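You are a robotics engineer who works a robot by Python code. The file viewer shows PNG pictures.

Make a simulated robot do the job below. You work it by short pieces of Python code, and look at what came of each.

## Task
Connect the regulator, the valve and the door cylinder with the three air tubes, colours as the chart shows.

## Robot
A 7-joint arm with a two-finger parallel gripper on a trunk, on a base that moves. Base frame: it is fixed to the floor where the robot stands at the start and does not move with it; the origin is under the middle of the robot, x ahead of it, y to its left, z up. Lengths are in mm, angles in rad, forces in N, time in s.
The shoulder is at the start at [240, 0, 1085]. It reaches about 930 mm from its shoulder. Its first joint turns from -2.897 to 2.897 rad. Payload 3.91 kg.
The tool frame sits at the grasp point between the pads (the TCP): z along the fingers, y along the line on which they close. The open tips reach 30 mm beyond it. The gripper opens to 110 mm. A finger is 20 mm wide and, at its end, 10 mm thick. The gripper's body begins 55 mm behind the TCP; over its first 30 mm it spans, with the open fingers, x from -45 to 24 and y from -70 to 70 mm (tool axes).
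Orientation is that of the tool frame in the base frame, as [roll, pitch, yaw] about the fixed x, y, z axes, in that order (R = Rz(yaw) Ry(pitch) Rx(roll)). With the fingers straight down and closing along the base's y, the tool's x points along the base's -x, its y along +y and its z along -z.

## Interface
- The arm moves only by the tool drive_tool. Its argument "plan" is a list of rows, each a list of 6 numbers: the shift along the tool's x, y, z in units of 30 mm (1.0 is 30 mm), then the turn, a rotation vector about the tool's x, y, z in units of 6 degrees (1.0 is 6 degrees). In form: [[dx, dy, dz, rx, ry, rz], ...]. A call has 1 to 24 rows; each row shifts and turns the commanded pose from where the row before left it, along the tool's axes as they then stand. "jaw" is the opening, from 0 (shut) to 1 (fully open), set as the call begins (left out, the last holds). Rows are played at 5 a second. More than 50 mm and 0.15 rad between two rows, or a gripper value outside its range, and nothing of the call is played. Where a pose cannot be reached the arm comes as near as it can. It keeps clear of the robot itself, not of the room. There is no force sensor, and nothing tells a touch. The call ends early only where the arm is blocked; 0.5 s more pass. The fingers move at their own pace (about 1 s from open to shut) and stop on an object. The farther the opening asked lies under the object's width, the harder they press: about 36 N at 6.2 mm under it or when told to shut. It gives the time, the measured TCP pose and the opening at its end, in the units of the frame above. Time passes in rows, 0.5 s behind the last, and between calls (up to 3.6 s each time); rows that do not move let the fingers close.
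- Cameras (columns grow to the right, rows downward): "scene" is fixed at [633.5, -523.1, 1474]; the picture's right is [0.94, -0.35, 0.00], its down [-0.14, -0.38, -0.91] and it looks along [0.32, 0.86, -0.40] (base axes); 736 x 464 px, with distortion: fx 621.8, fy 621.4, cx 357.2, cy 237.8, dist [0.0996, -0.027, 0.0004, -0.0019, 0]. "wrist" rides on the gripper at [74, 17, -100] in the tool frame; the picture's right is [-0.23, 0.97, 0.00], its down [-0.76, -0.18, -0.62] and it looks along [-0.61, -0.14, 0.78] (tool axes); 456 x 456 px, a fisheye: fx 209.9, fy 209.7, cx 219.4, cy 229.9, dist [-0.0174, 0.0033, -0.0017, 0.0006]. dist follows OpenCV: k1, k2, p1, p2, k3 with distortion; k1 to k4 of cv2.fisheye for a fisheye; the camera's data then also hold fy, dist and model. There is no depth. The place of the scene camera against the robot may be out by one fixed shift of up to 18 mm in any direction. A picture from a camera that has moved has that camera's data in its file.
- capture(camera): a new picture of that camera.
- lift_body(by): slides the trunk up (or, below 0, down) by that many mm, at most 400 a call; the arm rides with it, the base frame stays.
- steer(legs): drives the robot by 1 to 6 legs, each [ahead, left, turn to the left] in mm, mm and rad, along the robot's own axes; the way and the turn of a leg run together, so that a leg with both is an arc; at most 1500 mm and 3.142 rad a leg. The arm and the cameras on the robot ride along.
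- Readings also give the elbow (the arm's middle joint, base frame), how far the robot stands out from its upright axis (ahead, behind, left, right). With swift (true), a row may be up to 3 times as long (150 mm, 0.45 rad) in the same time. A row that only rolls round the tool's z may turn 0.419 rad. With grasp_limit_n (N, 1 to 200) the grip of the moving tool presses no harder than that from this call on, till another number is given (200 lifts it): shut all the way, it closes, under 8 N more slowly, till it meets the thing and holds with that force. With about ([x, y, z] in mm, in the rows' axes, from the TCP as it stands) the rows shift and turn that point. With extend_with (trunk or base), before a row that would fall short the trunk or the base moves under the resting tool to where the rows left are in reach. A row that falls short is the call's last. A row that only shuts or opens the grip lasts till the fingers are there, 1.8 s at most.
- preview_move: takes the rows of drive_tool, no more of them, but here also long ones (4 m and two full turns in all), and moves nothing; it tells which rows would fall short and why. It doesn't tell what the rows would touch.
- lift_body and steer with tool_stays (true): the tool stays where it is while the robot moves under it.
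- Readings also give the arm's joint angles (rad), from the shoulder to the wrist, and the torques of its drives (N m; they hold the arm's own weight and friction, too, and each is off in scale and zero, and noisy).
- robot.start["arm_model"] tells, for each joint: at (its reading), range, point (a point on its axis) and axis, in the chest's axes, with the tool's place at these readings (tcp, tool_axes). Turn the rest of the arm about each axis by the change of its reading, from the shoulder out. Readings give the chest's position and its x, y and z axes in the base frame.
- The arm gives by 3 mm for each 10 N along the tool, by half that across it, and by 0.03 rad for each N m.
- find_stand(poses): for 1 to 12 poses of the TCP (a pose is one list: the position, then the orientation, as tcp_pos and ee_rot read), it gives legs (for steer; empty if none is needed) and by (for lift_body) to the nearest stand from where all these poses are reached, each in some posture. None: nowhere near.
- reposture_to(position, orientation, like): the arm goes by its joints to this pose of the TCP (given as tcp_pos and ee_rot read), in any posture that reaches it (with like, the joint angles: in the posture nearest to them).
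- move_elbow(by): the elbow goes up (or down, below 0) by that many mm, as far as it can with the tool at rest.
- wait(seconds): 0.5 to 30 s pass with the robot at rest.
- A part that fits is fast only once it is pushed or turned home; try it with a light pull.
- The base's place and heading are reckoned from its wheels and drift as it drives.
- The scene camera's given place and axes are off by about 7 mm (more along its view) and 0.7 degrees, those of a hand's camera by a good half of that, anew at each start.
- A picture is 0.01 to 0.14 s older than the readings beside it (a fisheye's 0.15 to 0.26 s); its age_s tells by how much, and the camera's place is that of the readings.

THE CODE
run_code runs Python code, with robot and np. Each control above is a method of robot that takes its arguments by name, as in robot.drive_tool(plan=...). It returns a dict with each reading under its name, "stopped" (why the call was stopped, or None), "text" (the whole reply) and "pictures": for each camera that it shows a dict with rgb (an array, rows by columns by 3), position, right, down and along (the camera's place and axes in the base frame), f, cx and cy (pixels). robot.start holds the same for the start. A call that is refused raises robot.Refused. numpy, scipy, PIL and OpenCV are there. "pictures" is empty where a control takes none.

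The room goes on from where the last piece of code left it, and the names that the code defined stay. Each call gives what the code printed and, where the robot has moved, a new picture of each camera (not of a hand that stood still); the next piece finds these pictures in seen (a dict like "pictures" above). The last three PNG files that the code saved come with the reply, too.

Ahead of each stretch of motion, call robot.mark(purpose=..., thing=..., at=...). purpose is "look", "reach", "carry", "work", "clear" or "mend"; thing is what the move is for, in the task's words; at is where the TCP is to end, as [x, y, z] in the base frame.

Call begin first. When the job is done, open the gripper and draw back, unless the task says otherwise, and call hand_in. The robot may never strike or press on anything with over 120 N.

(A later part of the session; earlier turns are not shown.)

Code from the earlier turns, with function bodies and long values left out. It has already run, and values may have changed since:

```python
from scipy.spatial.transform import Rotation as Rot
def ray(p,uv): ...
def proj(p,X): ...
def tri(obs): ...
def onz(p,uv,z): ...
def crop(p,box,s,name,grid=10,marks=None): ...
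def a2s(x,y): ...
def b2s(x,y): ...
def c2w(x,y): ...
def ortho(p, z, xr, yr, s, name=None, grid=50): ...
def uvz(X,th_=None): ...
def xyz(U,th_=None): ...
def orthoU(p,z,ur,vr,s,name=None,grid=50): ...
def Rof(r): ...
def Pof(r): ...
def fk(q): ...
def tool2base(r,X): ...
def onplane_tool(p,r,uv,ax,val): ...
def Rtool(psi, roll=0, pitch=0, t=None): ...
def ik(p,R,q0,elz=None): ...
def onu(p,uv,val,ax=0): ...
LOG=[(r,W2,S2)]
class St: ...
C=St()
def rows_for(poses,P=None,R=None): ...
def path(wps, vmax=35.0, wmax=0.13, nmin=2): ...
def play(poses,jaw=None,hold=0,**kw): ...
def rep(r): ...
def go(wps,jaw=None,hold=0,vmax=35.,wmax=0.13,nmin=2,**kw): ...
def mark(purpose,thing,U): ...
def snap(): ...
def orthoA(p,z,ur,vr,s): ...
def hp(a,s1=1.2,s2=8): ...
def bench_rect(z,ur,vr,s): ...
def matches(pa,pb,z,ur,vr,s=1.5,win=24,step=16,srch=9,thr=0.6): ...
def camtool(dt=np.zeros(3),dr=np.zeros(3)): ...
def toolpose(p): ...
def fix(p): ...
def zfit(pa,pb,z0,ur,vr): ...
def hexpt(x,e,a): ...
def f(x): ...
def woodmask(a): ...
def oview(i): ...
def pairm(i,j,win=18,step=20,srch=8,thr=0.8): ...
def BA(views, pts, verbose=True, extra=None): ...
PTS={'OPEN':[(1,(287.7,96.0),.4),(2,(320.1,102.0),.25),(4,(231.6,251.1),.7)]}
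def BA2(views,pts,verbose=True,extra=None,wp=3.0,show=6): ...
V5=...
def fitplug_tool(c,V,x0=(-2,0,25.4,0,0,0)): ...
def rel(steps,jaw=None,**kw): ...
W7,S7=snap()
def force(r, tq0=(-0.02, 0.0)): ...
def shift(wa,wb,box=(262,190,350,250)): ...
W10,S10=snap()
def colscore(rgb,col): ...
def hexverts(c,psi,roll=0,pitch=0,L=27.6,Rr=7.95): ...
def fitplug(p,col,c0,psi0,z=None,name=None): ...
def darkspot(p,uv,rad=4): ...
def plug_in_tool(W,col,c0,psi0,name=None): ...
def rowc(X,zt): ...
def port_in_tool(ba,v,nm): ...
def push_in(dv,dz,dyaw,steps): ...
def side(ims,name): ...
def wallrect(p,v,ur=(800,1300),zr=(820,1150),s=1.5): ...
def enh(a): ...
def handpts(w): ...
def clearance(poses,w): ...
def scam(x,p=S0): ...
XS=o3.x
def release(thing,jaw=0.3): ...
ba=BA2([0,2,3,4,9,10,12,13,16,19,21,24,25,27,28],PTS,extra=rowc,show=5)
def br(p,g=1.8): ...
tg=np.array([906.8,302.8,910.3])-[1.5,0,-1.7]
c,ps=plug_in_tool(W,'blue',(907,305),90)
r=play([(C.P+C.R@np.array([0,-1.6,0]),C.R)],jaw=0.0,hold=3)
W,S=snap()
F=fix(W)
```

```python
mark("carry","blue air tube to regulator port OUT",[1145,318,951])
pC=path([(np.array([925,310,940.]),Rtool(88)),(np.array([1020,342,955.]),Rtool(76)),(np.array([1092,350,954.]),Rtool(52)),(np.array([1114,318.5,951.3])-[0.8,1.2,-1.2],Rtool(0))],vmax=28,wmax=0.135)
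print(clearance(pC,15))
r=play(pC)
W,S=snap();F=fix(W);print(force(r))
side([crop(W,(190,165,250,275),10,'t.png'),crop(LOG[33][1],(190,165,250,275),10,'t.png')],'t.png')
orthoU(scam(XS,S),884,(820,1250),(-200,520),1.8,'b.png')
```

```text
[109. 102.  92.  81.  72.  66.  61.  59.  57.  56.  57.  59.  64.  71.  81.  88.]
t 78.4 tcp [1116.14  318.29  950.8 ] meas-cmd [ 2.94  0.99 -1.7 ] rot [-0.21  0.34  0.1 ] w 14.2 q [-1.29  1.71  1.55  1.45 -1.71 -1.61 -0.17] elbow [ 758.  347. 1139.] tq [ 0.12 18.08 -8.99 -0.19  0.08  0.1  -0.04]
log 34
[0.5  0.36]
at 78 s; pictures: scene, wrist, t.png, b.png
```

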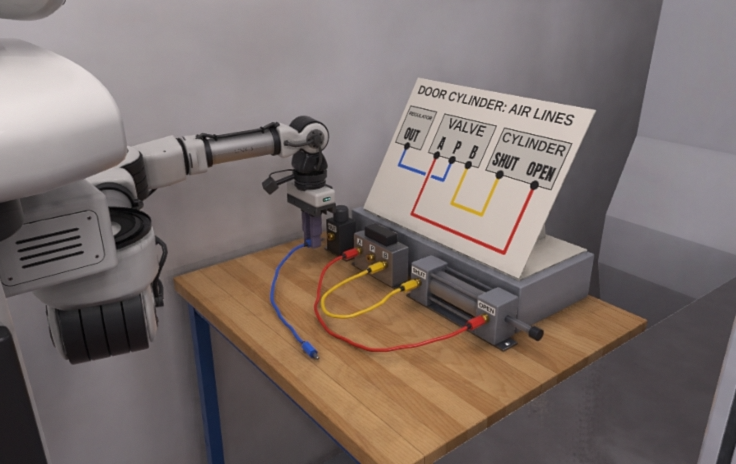

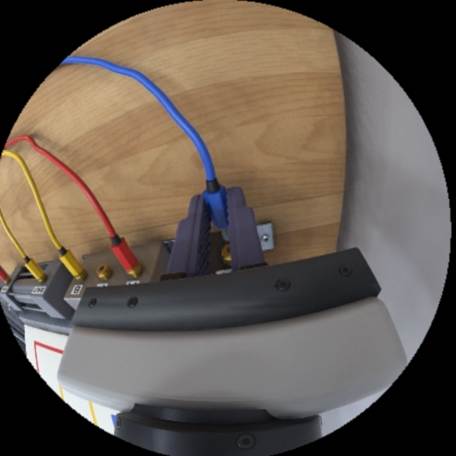

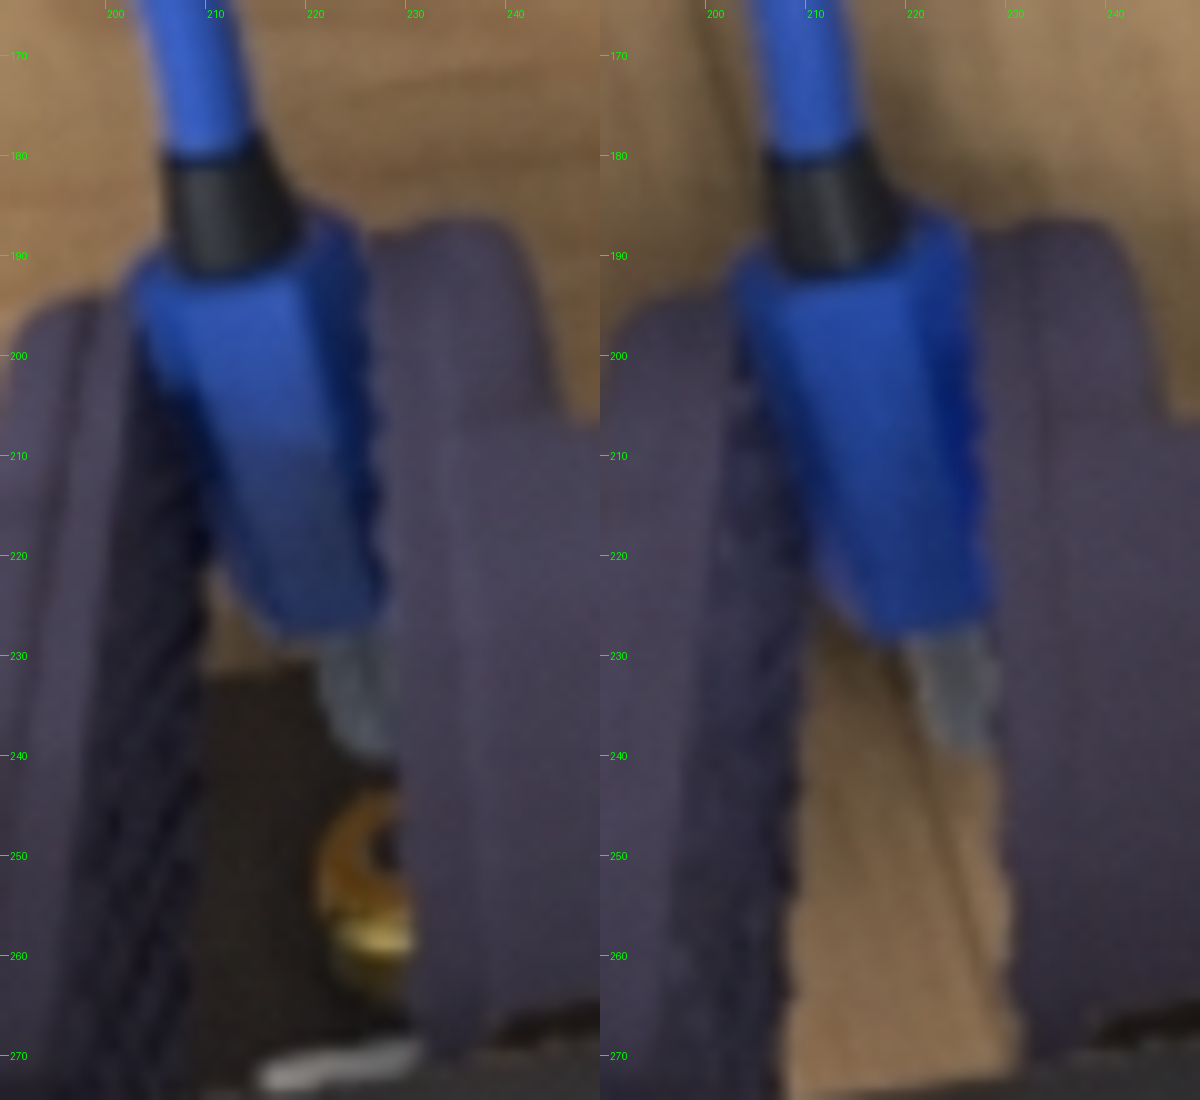

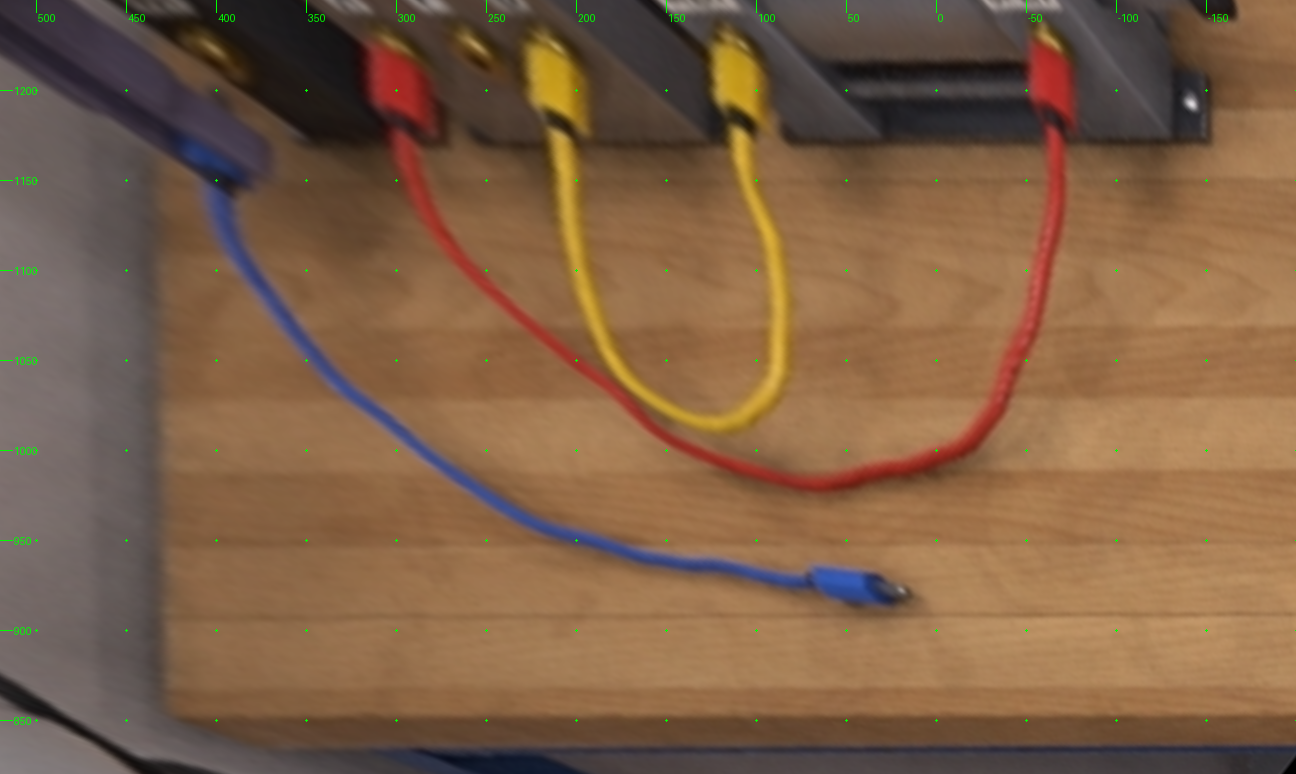

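```python
PTS['OUT'].append((34,(230.0,248.6),.5))
PTS['P'].append((34,darkspot(W,proj(F,xyz(ba['pts']['P'])),3),.4));print(PTS['P'][-1])
PTS['OUT'].append((33,darkspot(LOG[33][1],proj(fix(LOG[33][1]),xyz(ba['pts']['OUT'])),3),.4));print(PTS['OUT'][-1])
ba=BA2([0,2,3,4,9,10,12,13,16,19,21,24,25,28,33,34],PTS,extra=rowc,show=3)
for v,g,nm in[(9,3,'OPEN'),(16,12,'A'),(24,19,'SHUT'),(34,33,'OUT')]:
    print(nm,port_in_tool(ba,v,nm),'grasp z',ba['tool'][g][0][2].round(2),np.degrees(Rot.from_matrix(ba['tool'][v][1]@Rtool(0,t=0).T).as_rotvec()))
```

```text
(34, (np.float64(101.27), np.float64(267.85)), 0.4)
(33, (np.float64(18.02), np.float64(283.11)), 0.4)
zt 880.31 +- 0.47 mount [ 0.83  1.07 -1.33 -0.39  5.15 -0.89  9.59  1.09] rms 0.64
28 [ 0.81 -0.6  -0.08 -0.91 -0.5   2.89] tcp [1112.89  143.73  951.21] n 701
33 [ 0.41 -0.46  0.36  2.51  1.07  1.43] tcp [907.46 302.84 910.91] n 478
34 [-0.04 -0.17  0.52 -0.45  0.65 -2.44] tcp [1116.44  318.1   951.62] n 597
OPEN [1158.95 -110.16  928.24] [[0.1, 0.1], [-0.1, 0.0], [0.8, 0.1]]
A [1158.04  223.6   928.19] [[-0.0, -0.1], [-0.0, -0.1], [0.2, 0.1]]
P [1158.23  183.62  928.29] [[-0.2, -0.1], [-0.0, -0.0], [0.1, -0.1], [0.0, 0.0]]
B [1158.27  143.55  928.3 ] [[-0.2, -0.3], [-0.1, 0.0], [0.0, -0.1], [0.0, -0.1], [0.1, -0.0], [0.2, 0.3]]
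SHUT [1158.39   49.54  928.32] [[-0.0, 0.0], [-0.1, -0.0], [-0.2, 0.1], [0.4, 0.1]]
OUT [1157.7   318.38  928.39] [[0.0, 0.0], [-0.1, -0.1], [-0.1, -0.1], [0.3, 0.3], [-0.1, -0.0]]
OPEN [-13.94   0.23  22.41] grasp z 909.55 [-0.27 -0.16 -0.16]
A [-12.21   0.24  22.78] grasp z 910.22 [ 0.17  0.19 -0.15]
SHUT [-14.12   0.1   23.63] grasp z 911.25 [-0.21  0.08  0.21]
OUT [-41.39   0.3   23.01] grasp z 910.91 [-0.19  0.3   0.08]
at 78 s; pictures: none, as the robot has not moved
```

```python
mark("work","push blue air tube into regulator port OUT",[1145,318,951])
r=push_in(-0.1,0.4,0,[4,4,3.5,2.5,2.5])
print('F',force(r));W,S=snap()
side([crop(W,(195,210,245,270),12,'t.png',5),crop(W7,(195,210,245,270),12,'t.png',5)],'t.png')
```

```text
t 79.8 tcp [1130.75  318.76  952.1 ] meas-cmd [ 1.05  1.56 -0.8 ] rot [-0.21  0.23  0.09] w 14.2 q [-1.24  1.71  1.55  1.39 -1.71 -1.62 -0.15] elbow [ 770.  336. 1136.] tq [-0.03 17.89 -8.53 -0.42  0.36  0.3  -0.08]
F [1.53 1.43]
log 35
at 80 s; pictures: scene, wrist, t.png
```

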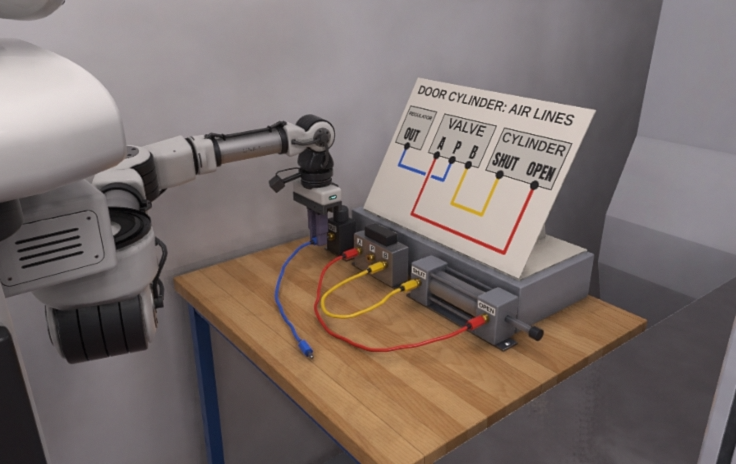

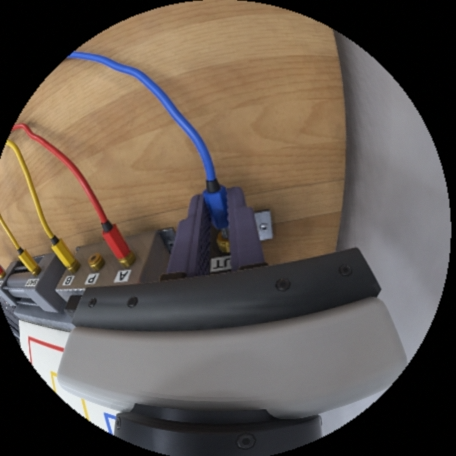

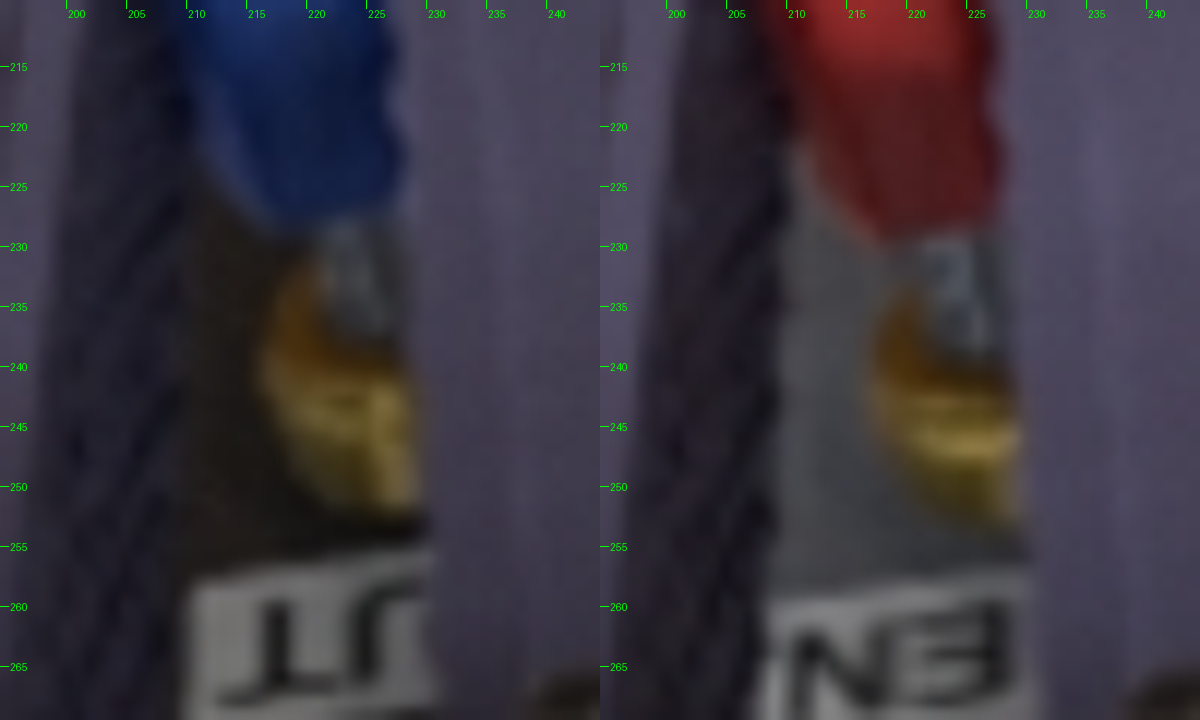

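```python
r=push_in(-0.3,0,0,[4,4,3.5,3.5,2.5,2,2])
print('F',force(r));Wa,S=snap()
side([crop(Wa,(195,210,245,270),12,'t.png',5),crop(W10,(195,210,245,270),12,'t.png',5)],'t.png')
```

```text
t 81.5 tcp [1143.7   319.34  951.6 ] meas-cmd [-7.5   2.44 -1.3 ] rot [-0.03  1.2  -0.02] w 14.2 q [-1.19  1.72  1.58  1.31 -1.72 -1.62 -0.12] elbow [ 788.  328. 1137.] tq [  6.45  21.05 -13.19  -1.35   0.6    5.07  -0.13]
F [22.16 -0.02]
log 36
at 82 s; pictures: scene, wrist, t.png
```

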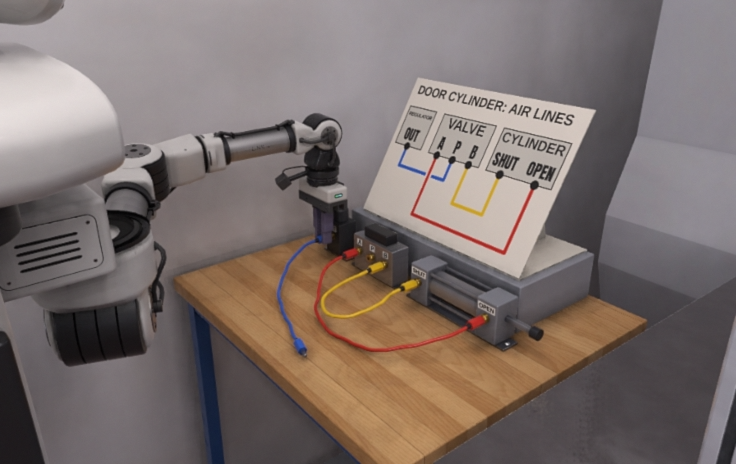

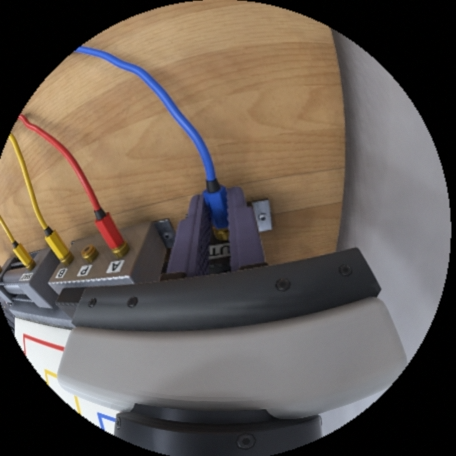

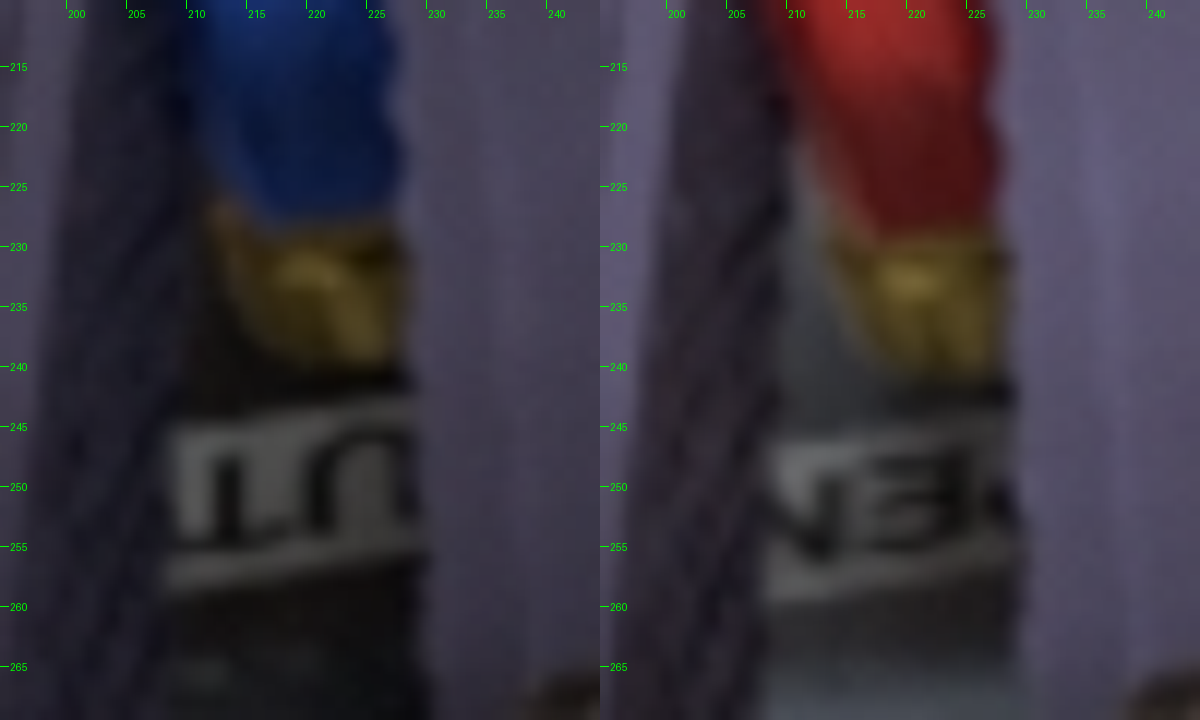

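```python
r=push_in(0,0,0,[-5,-4.5,-3])
print('F',force(r));Wb,S=snap()
print(shift(Wa,Wb,(211,242,228,258)),shift(Wa,Wb,(204,176,226,198)))
SF=scam(XS,S);orthoU(SF,886,(830,1080),(-50,350),3,'b.png',25)
print(fitplug(SF,'blue',(915,65),-110,z=886))
```

```text
t 82.5 tcp [1142.36  318.71  951.7 ] meas-cmd [ 3.66  1.81 -1.2 ] rot [ 0.26 -0.46  0.15] w 14.2 q [-1.22  1.72  1.56  1.36 -1.71 -1.6  -0.14] elbow [ 780.  333. 1136.] tq [-1.1  18.38 -8.07  1.91 -1.22 -2.04  0.06]
F [-9.53 -3.89]
log 37
(np.float64(0.25), np.float64(0.75), 0.97) (np.float64(0.0), np.float64(-0.25), 0.99)
(array([917.08,  64.87, 886.  ]), np.float64(-103.65593732638966), np.float64(-0.2965939382891871))
at 82 s; pictures: scene, wrist, b.png
```

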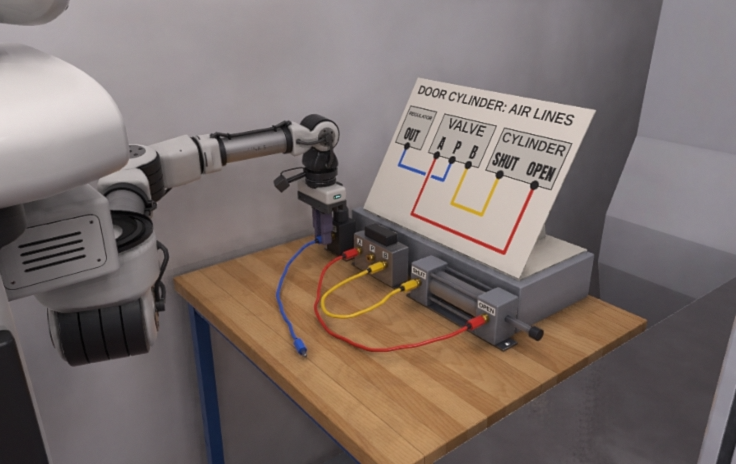

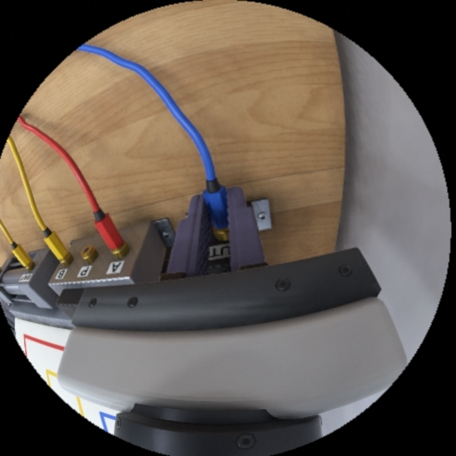

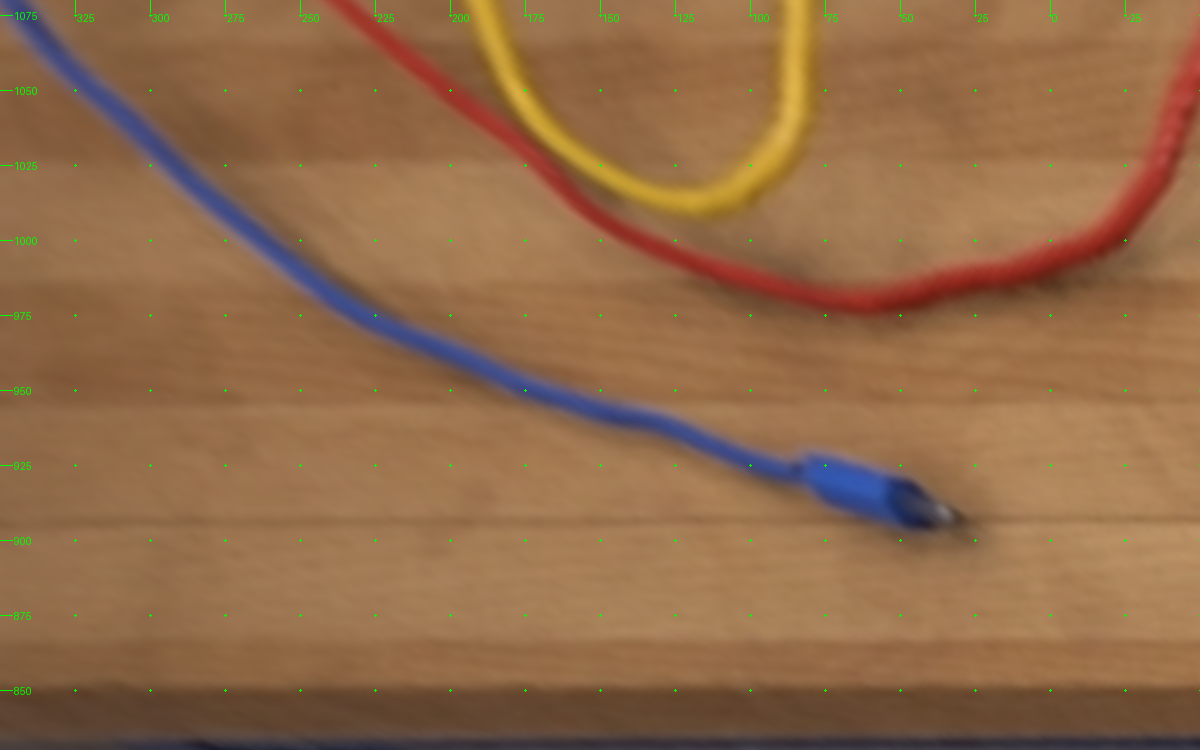

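```python
release("blue air tube at regulator port OUT",0.32)
mark("reach","blue air tube, free plug",[917,64,910])
pA=path([(np.array([1108,290,1003.]),Rtool(-13)),(np.array([1000,160,995.]),Rtool(-65)),(np.array([917,65,955.]),Rtool(-104))],vmax=42,wmax=0.14)
print(clearance(pA,36).min());pv=robot.preview_move(plan=rows_for(pA+[(xyz([916,64,910]),Rtool(-104))]))['text'];print(pv)
if pv.startswith('every row'):
    r=play(pA)
    W,S=snap();F=fix(W);print(uvz(toolpose(W)[0]-C.P))
    c,ps=plug_in_tool(W,'blue',(916,62),-104,'a.png')
```

```text
t 83.9 tcp [1136.29  318.4   985.7 ] meas-cmd [-1.41  1.5  -0.2 ] rot [-0.09 -0.29  0.04] w 35.5 q [-1.23  1.77  1.53  1.35 -1.76 -1.64 -0.13] elbow [ 774.  330. 1157.] tq [ 0.15 17.99 -8.49 -0.34 -0.05 -0.16 -0.03]
95.0
every row is in reach
t 87.1 tcp [915.83  66.57 955.4 ] meas-cmd [-1.17  1.57  0.4 ] rot [ 0.06  0.02 -0.14] w 35.5 q [-1.42  1.64  1.34  2.46 -1.79 -1.66  0.76] elbow [ 711.  358. 1120.] tq [-0.46 11.62 -7.18 -1.12 -0.07 -0.12 -0.13]
log 38
[0.8  1.38 0.38]
plug [917.86  58.44 884.9 ] -106.4 -0.4 tcp [917.8   66.38 955.38] in tool [-7.86  1.85 70.46] tool psi -104.1
at 87 s; pictures: scene, wrist, a.png
```

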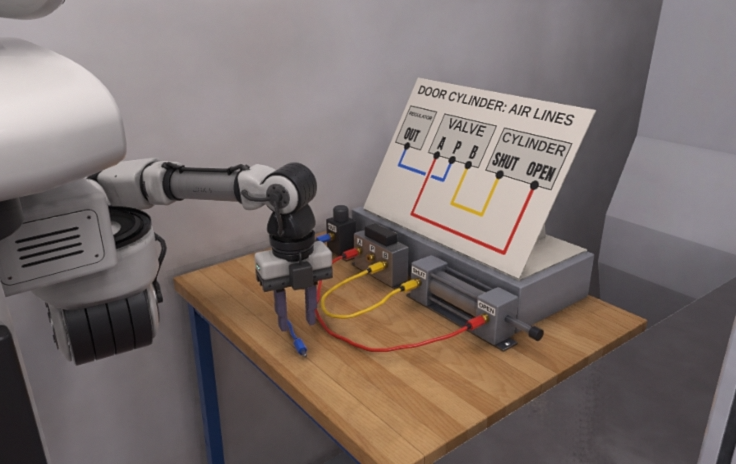

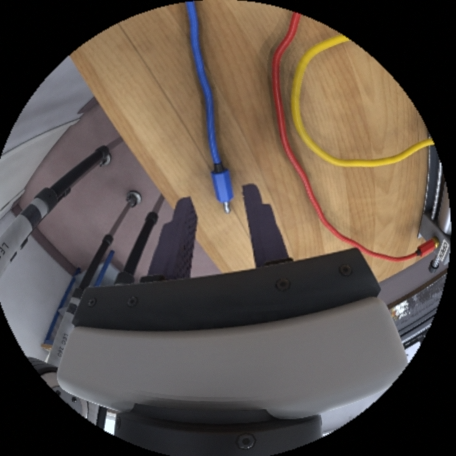

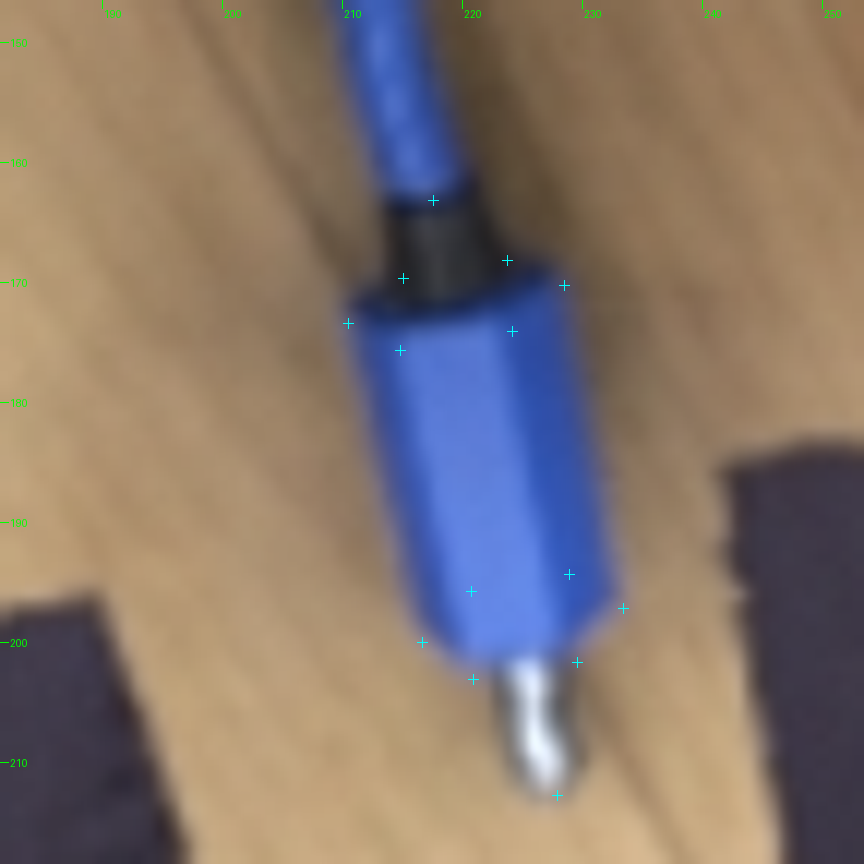

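```python
tg=C.P+C.R@np.array([-5.3,1.8,0])+np.array([0,0,910.4-955.4+1.3])
r=go([(uvz(tg),Rtool(-106.4))],vmax=16)
W,S=snap();F=fix(W);print(force(r))
c,ps=plug_in_tool(W,'blue',(918,59),-106)
crop(W,(170,150,290,260),10,'a.png',marks=proj(F,xyz(hexverts(c,ps))))
```

```text
t 88.2 tcp [917.94  60.57 909.9 ] meas-cmd [ 0.47  1.15 -1.4 ] rot [-0.03  0.1  -0.03] w 35.3 q [-1.41  1.59  1.48  2.48 -1.66 -1.61  0.78] elbow [ 718.  357. 1098.] tq [-0.23 11.51 -7.48  0.57 -0.06  0.   -0.11]
log 39
[-0.15 -0.08]
plug [916.76  58.84 884.9 ] -106.2 -0.38 tcp [917.88  59.82 910.31] in tool [-1.27 -0.77 25.41] tool psi -106.5
at 88 s; pictures: scene, wrist, a.png
```

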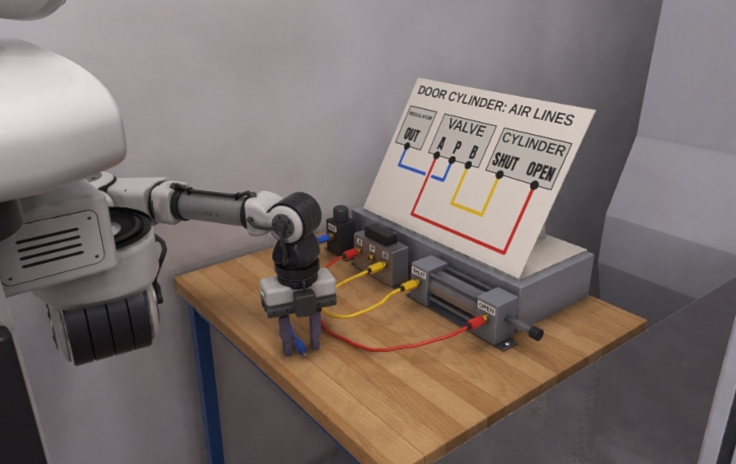

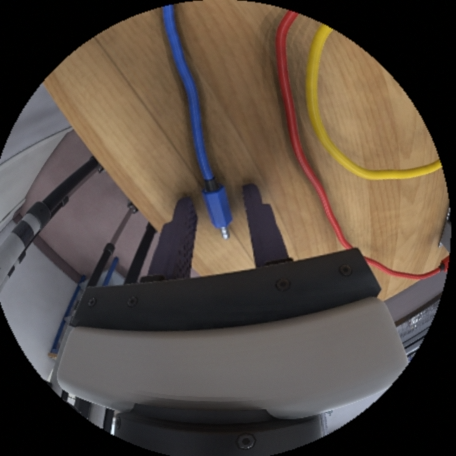

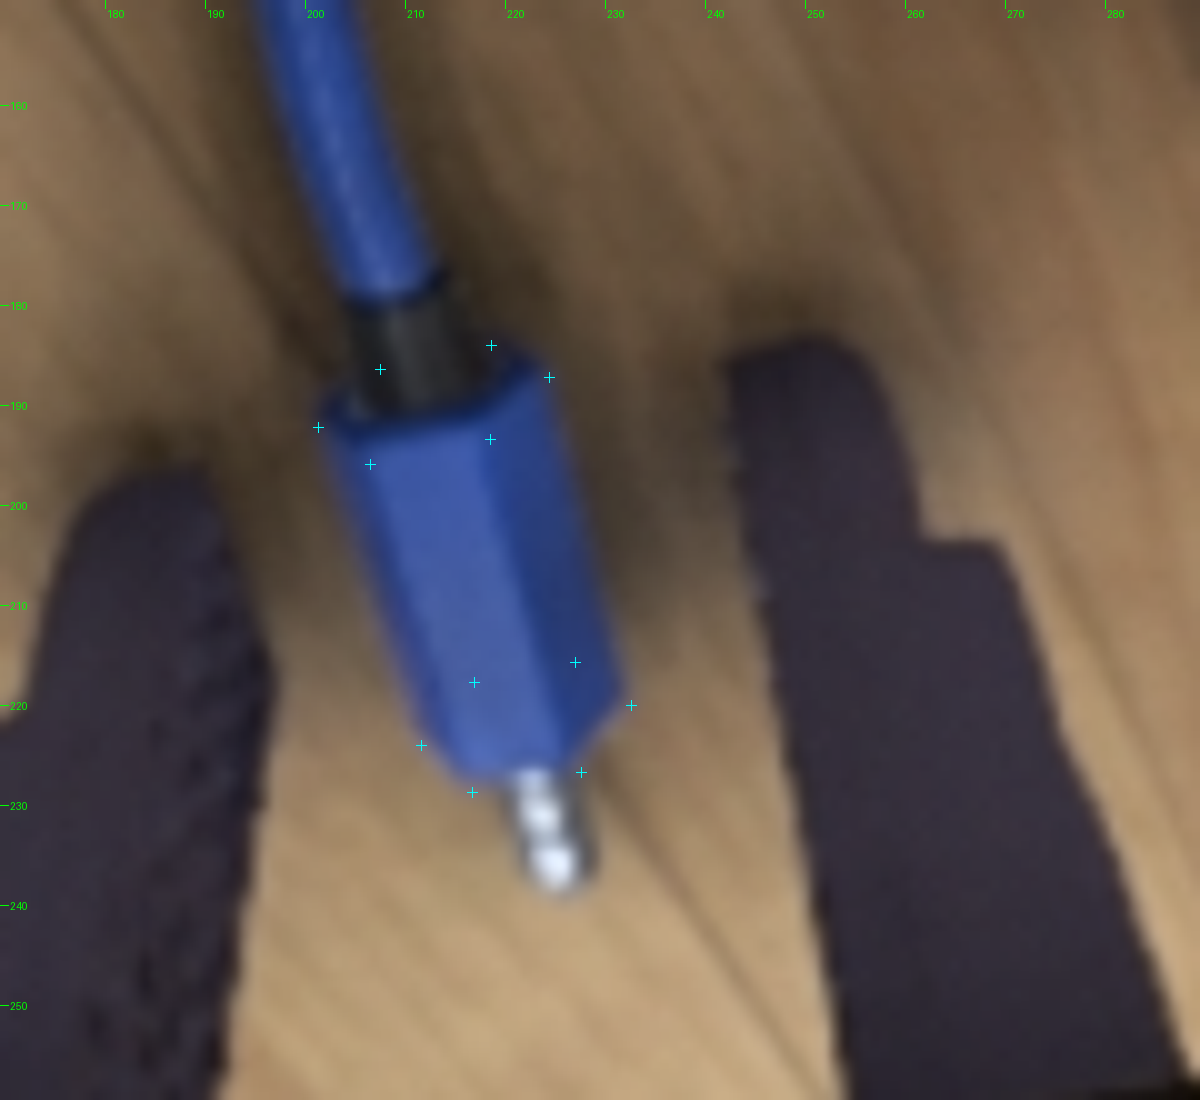

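```python
r=play([(C.P+C.R@np.array([0.8,-0.6,0]),C.R)],jaw=0.0,hold=3)
W,S=snap();F=fix(W)
side([crop(W,(195,170,240,250),14,'t.png',5,marks=[uv for _,uv in V5]),crop(LOG[33][1],(195,170,240,250),14,'t.png',5,marks=[uv for _,uv in V5])],'t.png')
orthoU(fix(LOG[28][1]),922,(980,1180),(80,300),5,'b.png',20)
```

```text
t 89.1 tcp [917.22  60.27 911.5 ] meas-cmd [ 0.1  -0.09  0.2 ] rot [-0.03  0.1  -0.03] w 14.3 q [-1.41  1.59  1.48  2.48 -1.66 -1.61  0.78] elbow [ 716.  362. 1100.] tq [-0.65 11.9  -7.29  0.73 -0.09 -0.01 -0.09]
log 40
at 89 s; pictures: scene, wrist, t.png, b.png
```

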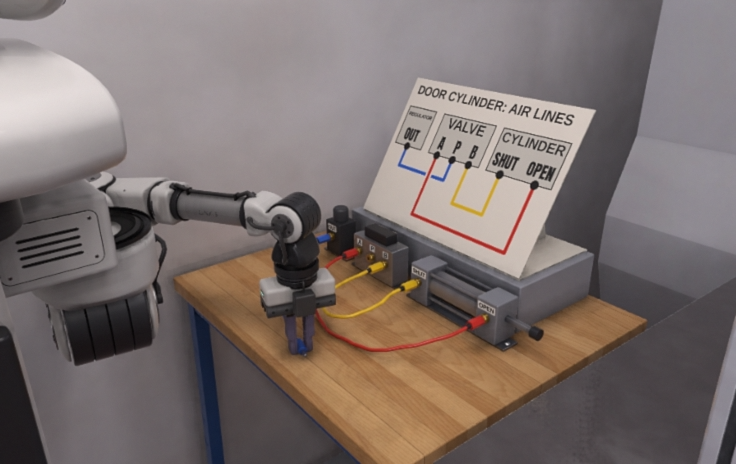

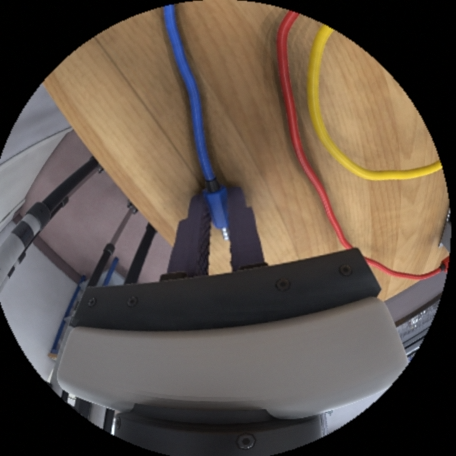

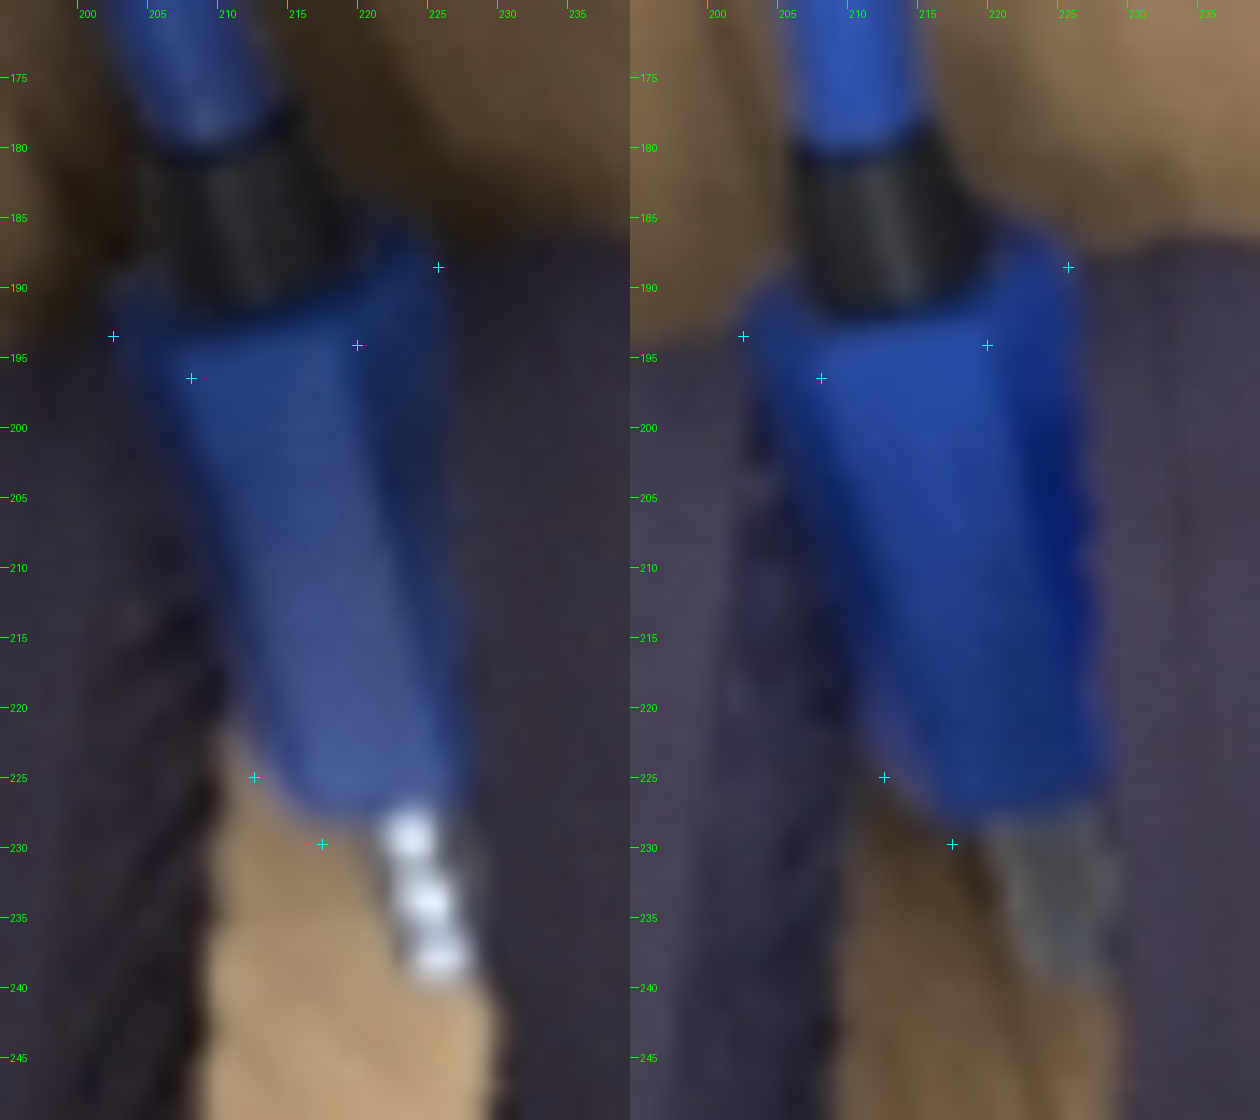

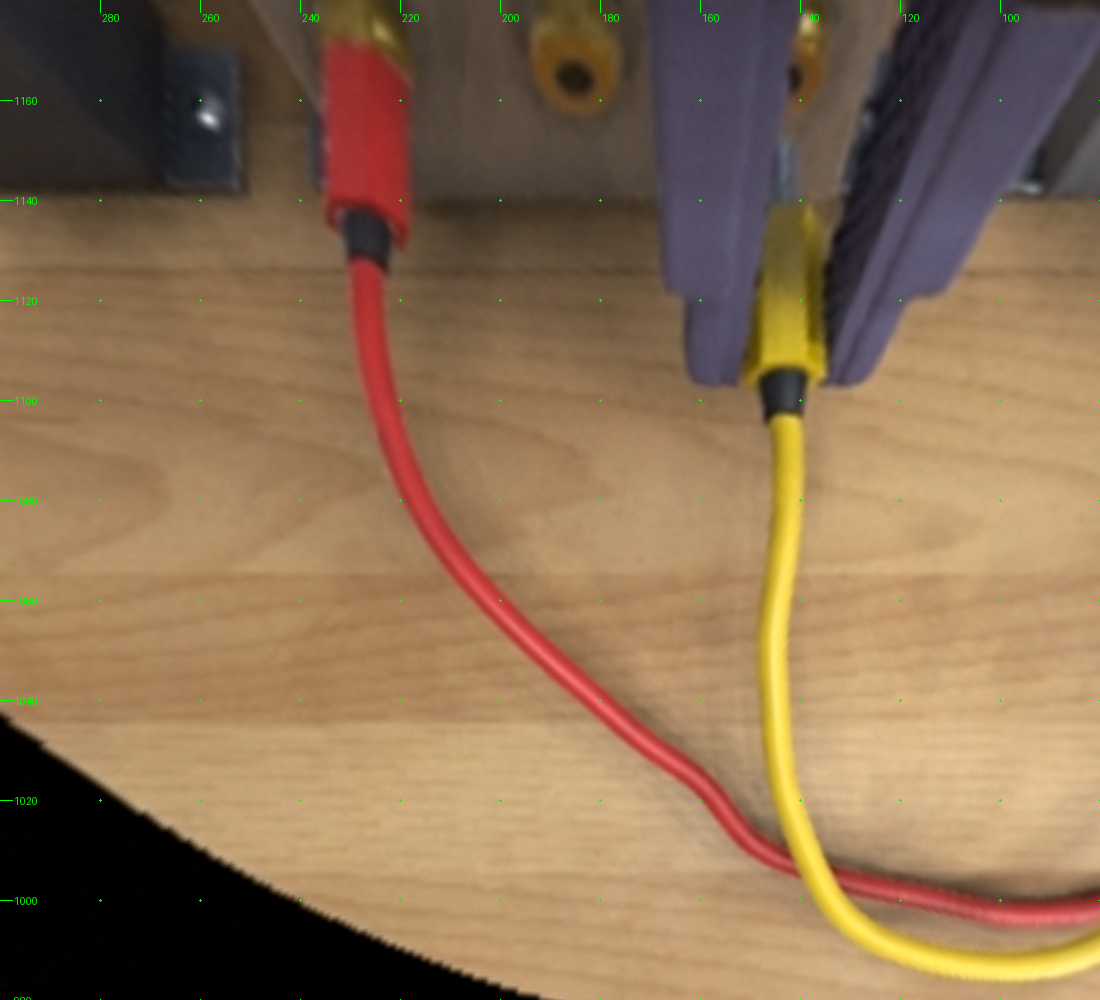

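```python
mark("carry","blue air tube to valve port P",[1145,184,951])
r=go([(np.array([925,66,950.]),Rtool(-100)),(np.array([1005,120,983.]),Rtool(-58)),(np.array([1095,180,976.]),Rtool(-7)),(np.array([1114.5,183.6,951.5])-[1.0,1.2,-1.2],Rtool(0))],vmax=30)
W,S=snap();F=fix(W);print(force(r))
side([crop(W,(190,165,250,275),10,'t.png'),crop(LOG[34][1],(190,165,250,275),10,'t.png')],'t.png')
```

```text
t 92.8 tcp [1114.5   182.53  950.  ] meas-cmd [ 1.    0.13 -2.7 ] rot [-0.09 -0.06 -0.31] w 14.3 q [-1.2   1.76  1.56  1.71 -1.76 -1.55 -0.5 ] elbow [ 782.  328. 1152.] tq [-0.73 16.28 -9.55  0.03  0.05  0.   -0.02]
log 41
[0.15 0.27]
at 93 s; pictures: scene, wrist, t.png
```

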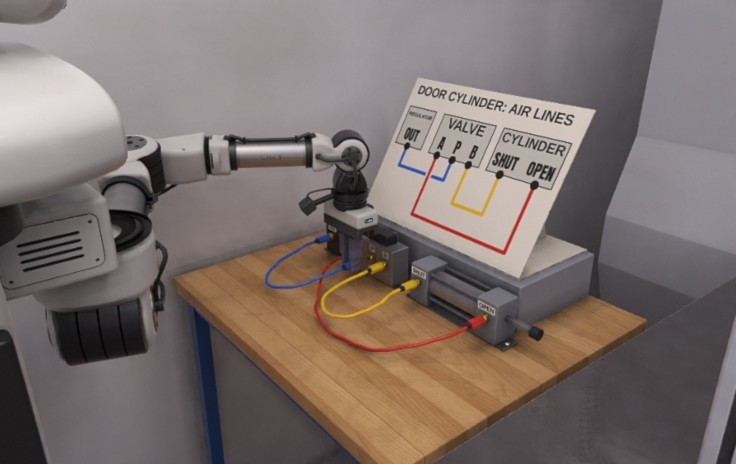

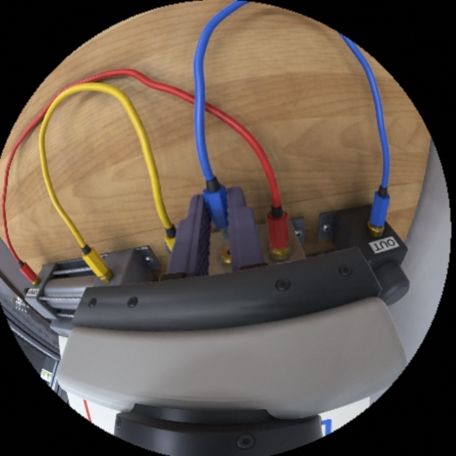

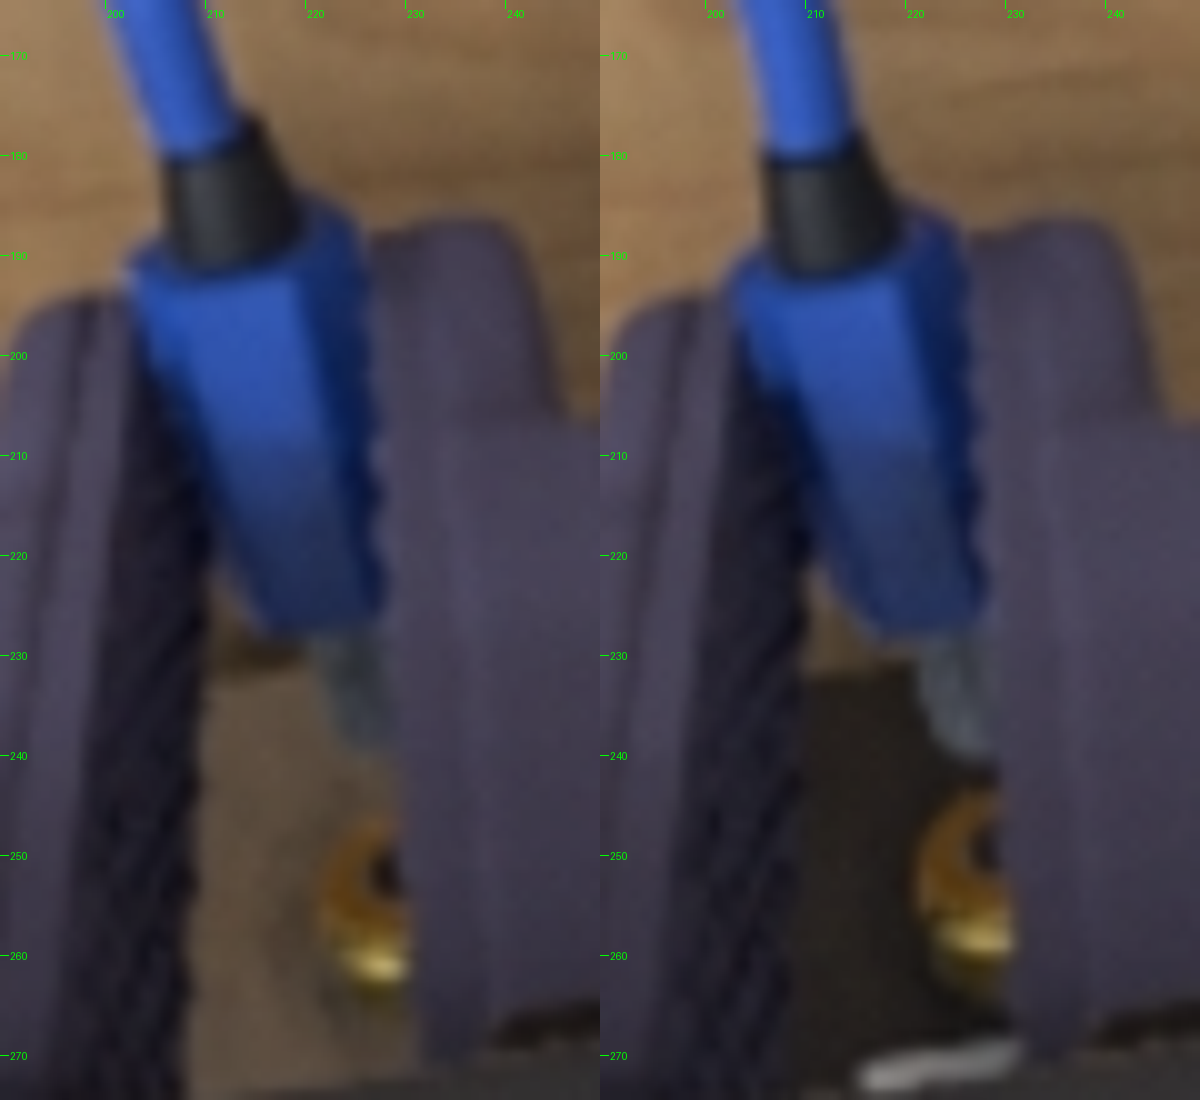

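```python
PTS['P'].append((41,(230.1,251.1),.5))
ba=BA2([0,2,3,4,9,10,12,13,16,19,21,24,28,33,37,40,41],PTS,extra=rowc,show=3)
for v,g,nm in[(9,3,'OPEN'),(16,12,'A'),(24,19,'SHUT'),(37,33,'OUT'),(41,40,'P')]:
    print(nm,port_in_tool(ba,v,nm),'grasp z',ba['tool'][g][0][2].round(2),np.degrees(Rot.from_matrix(ba['tool'][v][1]@Rtool(0,t=0).T).as_rotvec()))
```

```text
zt 880.42 +- 0.45 mount [ 0.84  1.1  -1.24 -0.16  4.79 -1.22  9.58  1.07] rms 0.65
37 [ 0.82 -0.58  0.04  0.66  0.37 -1.72] tcp [1143.64  318.12  951.37] n 512
40 [ 0.32 -0.15 -0.66 -2.5   2.08 -3.73] tcp [918.04  60.67 910.15] n 398
41 [ 0.41  0.08 -0.6  -0.26  1.01  1.09] tcp [1115.43  183.58  949.74] n 721
OPEN [1158.92 -110.05  928.36] [[0.1, 0.1], [-0.1, 0.0], [0.8, 0.1]]
A [1157.87  223.61  928.26] [[-0.0, -0.1], [-0.0, -0.1], [0.2, 0.1]]
P [1158.02  183.58  928.36] [[-0.2, -0.2], [-0.1, -0.1], [0.1, -0.1], [0.6, 0.3]]
B [1158.11  143.58  928.39] [[-0.2, -0.3], [-0.1, 0.0], [0.1, -0.1], [0.0, -0.1], [0.1, -0.0], [0.2, 0.3]]
SHUT [1158.28   49.61  928.42] [[-0.0, 0.0], [-0.1, -0.0], [-0.1, 0.1], [0.4, 0.1]]
OUT [1157.57  318.49  928.41] [[0.1, 0.0], [-0.1, -0.0], [-0.1, -0.0], [-0.0, 0.1]]
OPEN [-13.99   0.28  22.47] grasp z 909.74 [-0.27 -0.14 -0.15]
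A [-12.27   0.27  22.84] grasp z 910.31 [ 0.18  0.19 -0.15]
SHUT [-14.14   0.12  23.66] grasp z 911.34 [-0.21  0.1   0.21]
OUT [-13.75   0.26  23.08] grasp z 910.99 [ 0.22 -0.46  0.07]
P [-42.63   0.31  21.29] grasp z 910.15 [-0.17  0.12 -0.33]
at 93 s; pictures: none, as the robot has not moved
```

```python
mark("work","push blue air tube into valve port P",[1145,184,951])
r=push_in(-0.3,1.4,0.3,[4,4,3.5,3,2.5])
print('F',force(r));W,S=snap()
side([crop(W,(195,210,245,270),12,'t.png',5),crop(LOG[35][1],(195,210,245,270),12,'t.png',5)],'t.png')
```

```text
t 94.1 tcp [1129.08  180.92  953.5 ] meas-cmd [-1.42 -1.18 -0.6 ] rot [-0.21  0.29 -0.38] w 14.3 q [-1.16  1.76  1.56  1.65 -1.76 -1.57 -0.49] elbow [ 796.  325. 1151.] tq [ -0.27  16.55 -10.02  -1.8    0.72   0.75  -0.06]
F [4.39 1.3 ]
log 42
at 94 s; pictures: scene, wrist, t.png
```

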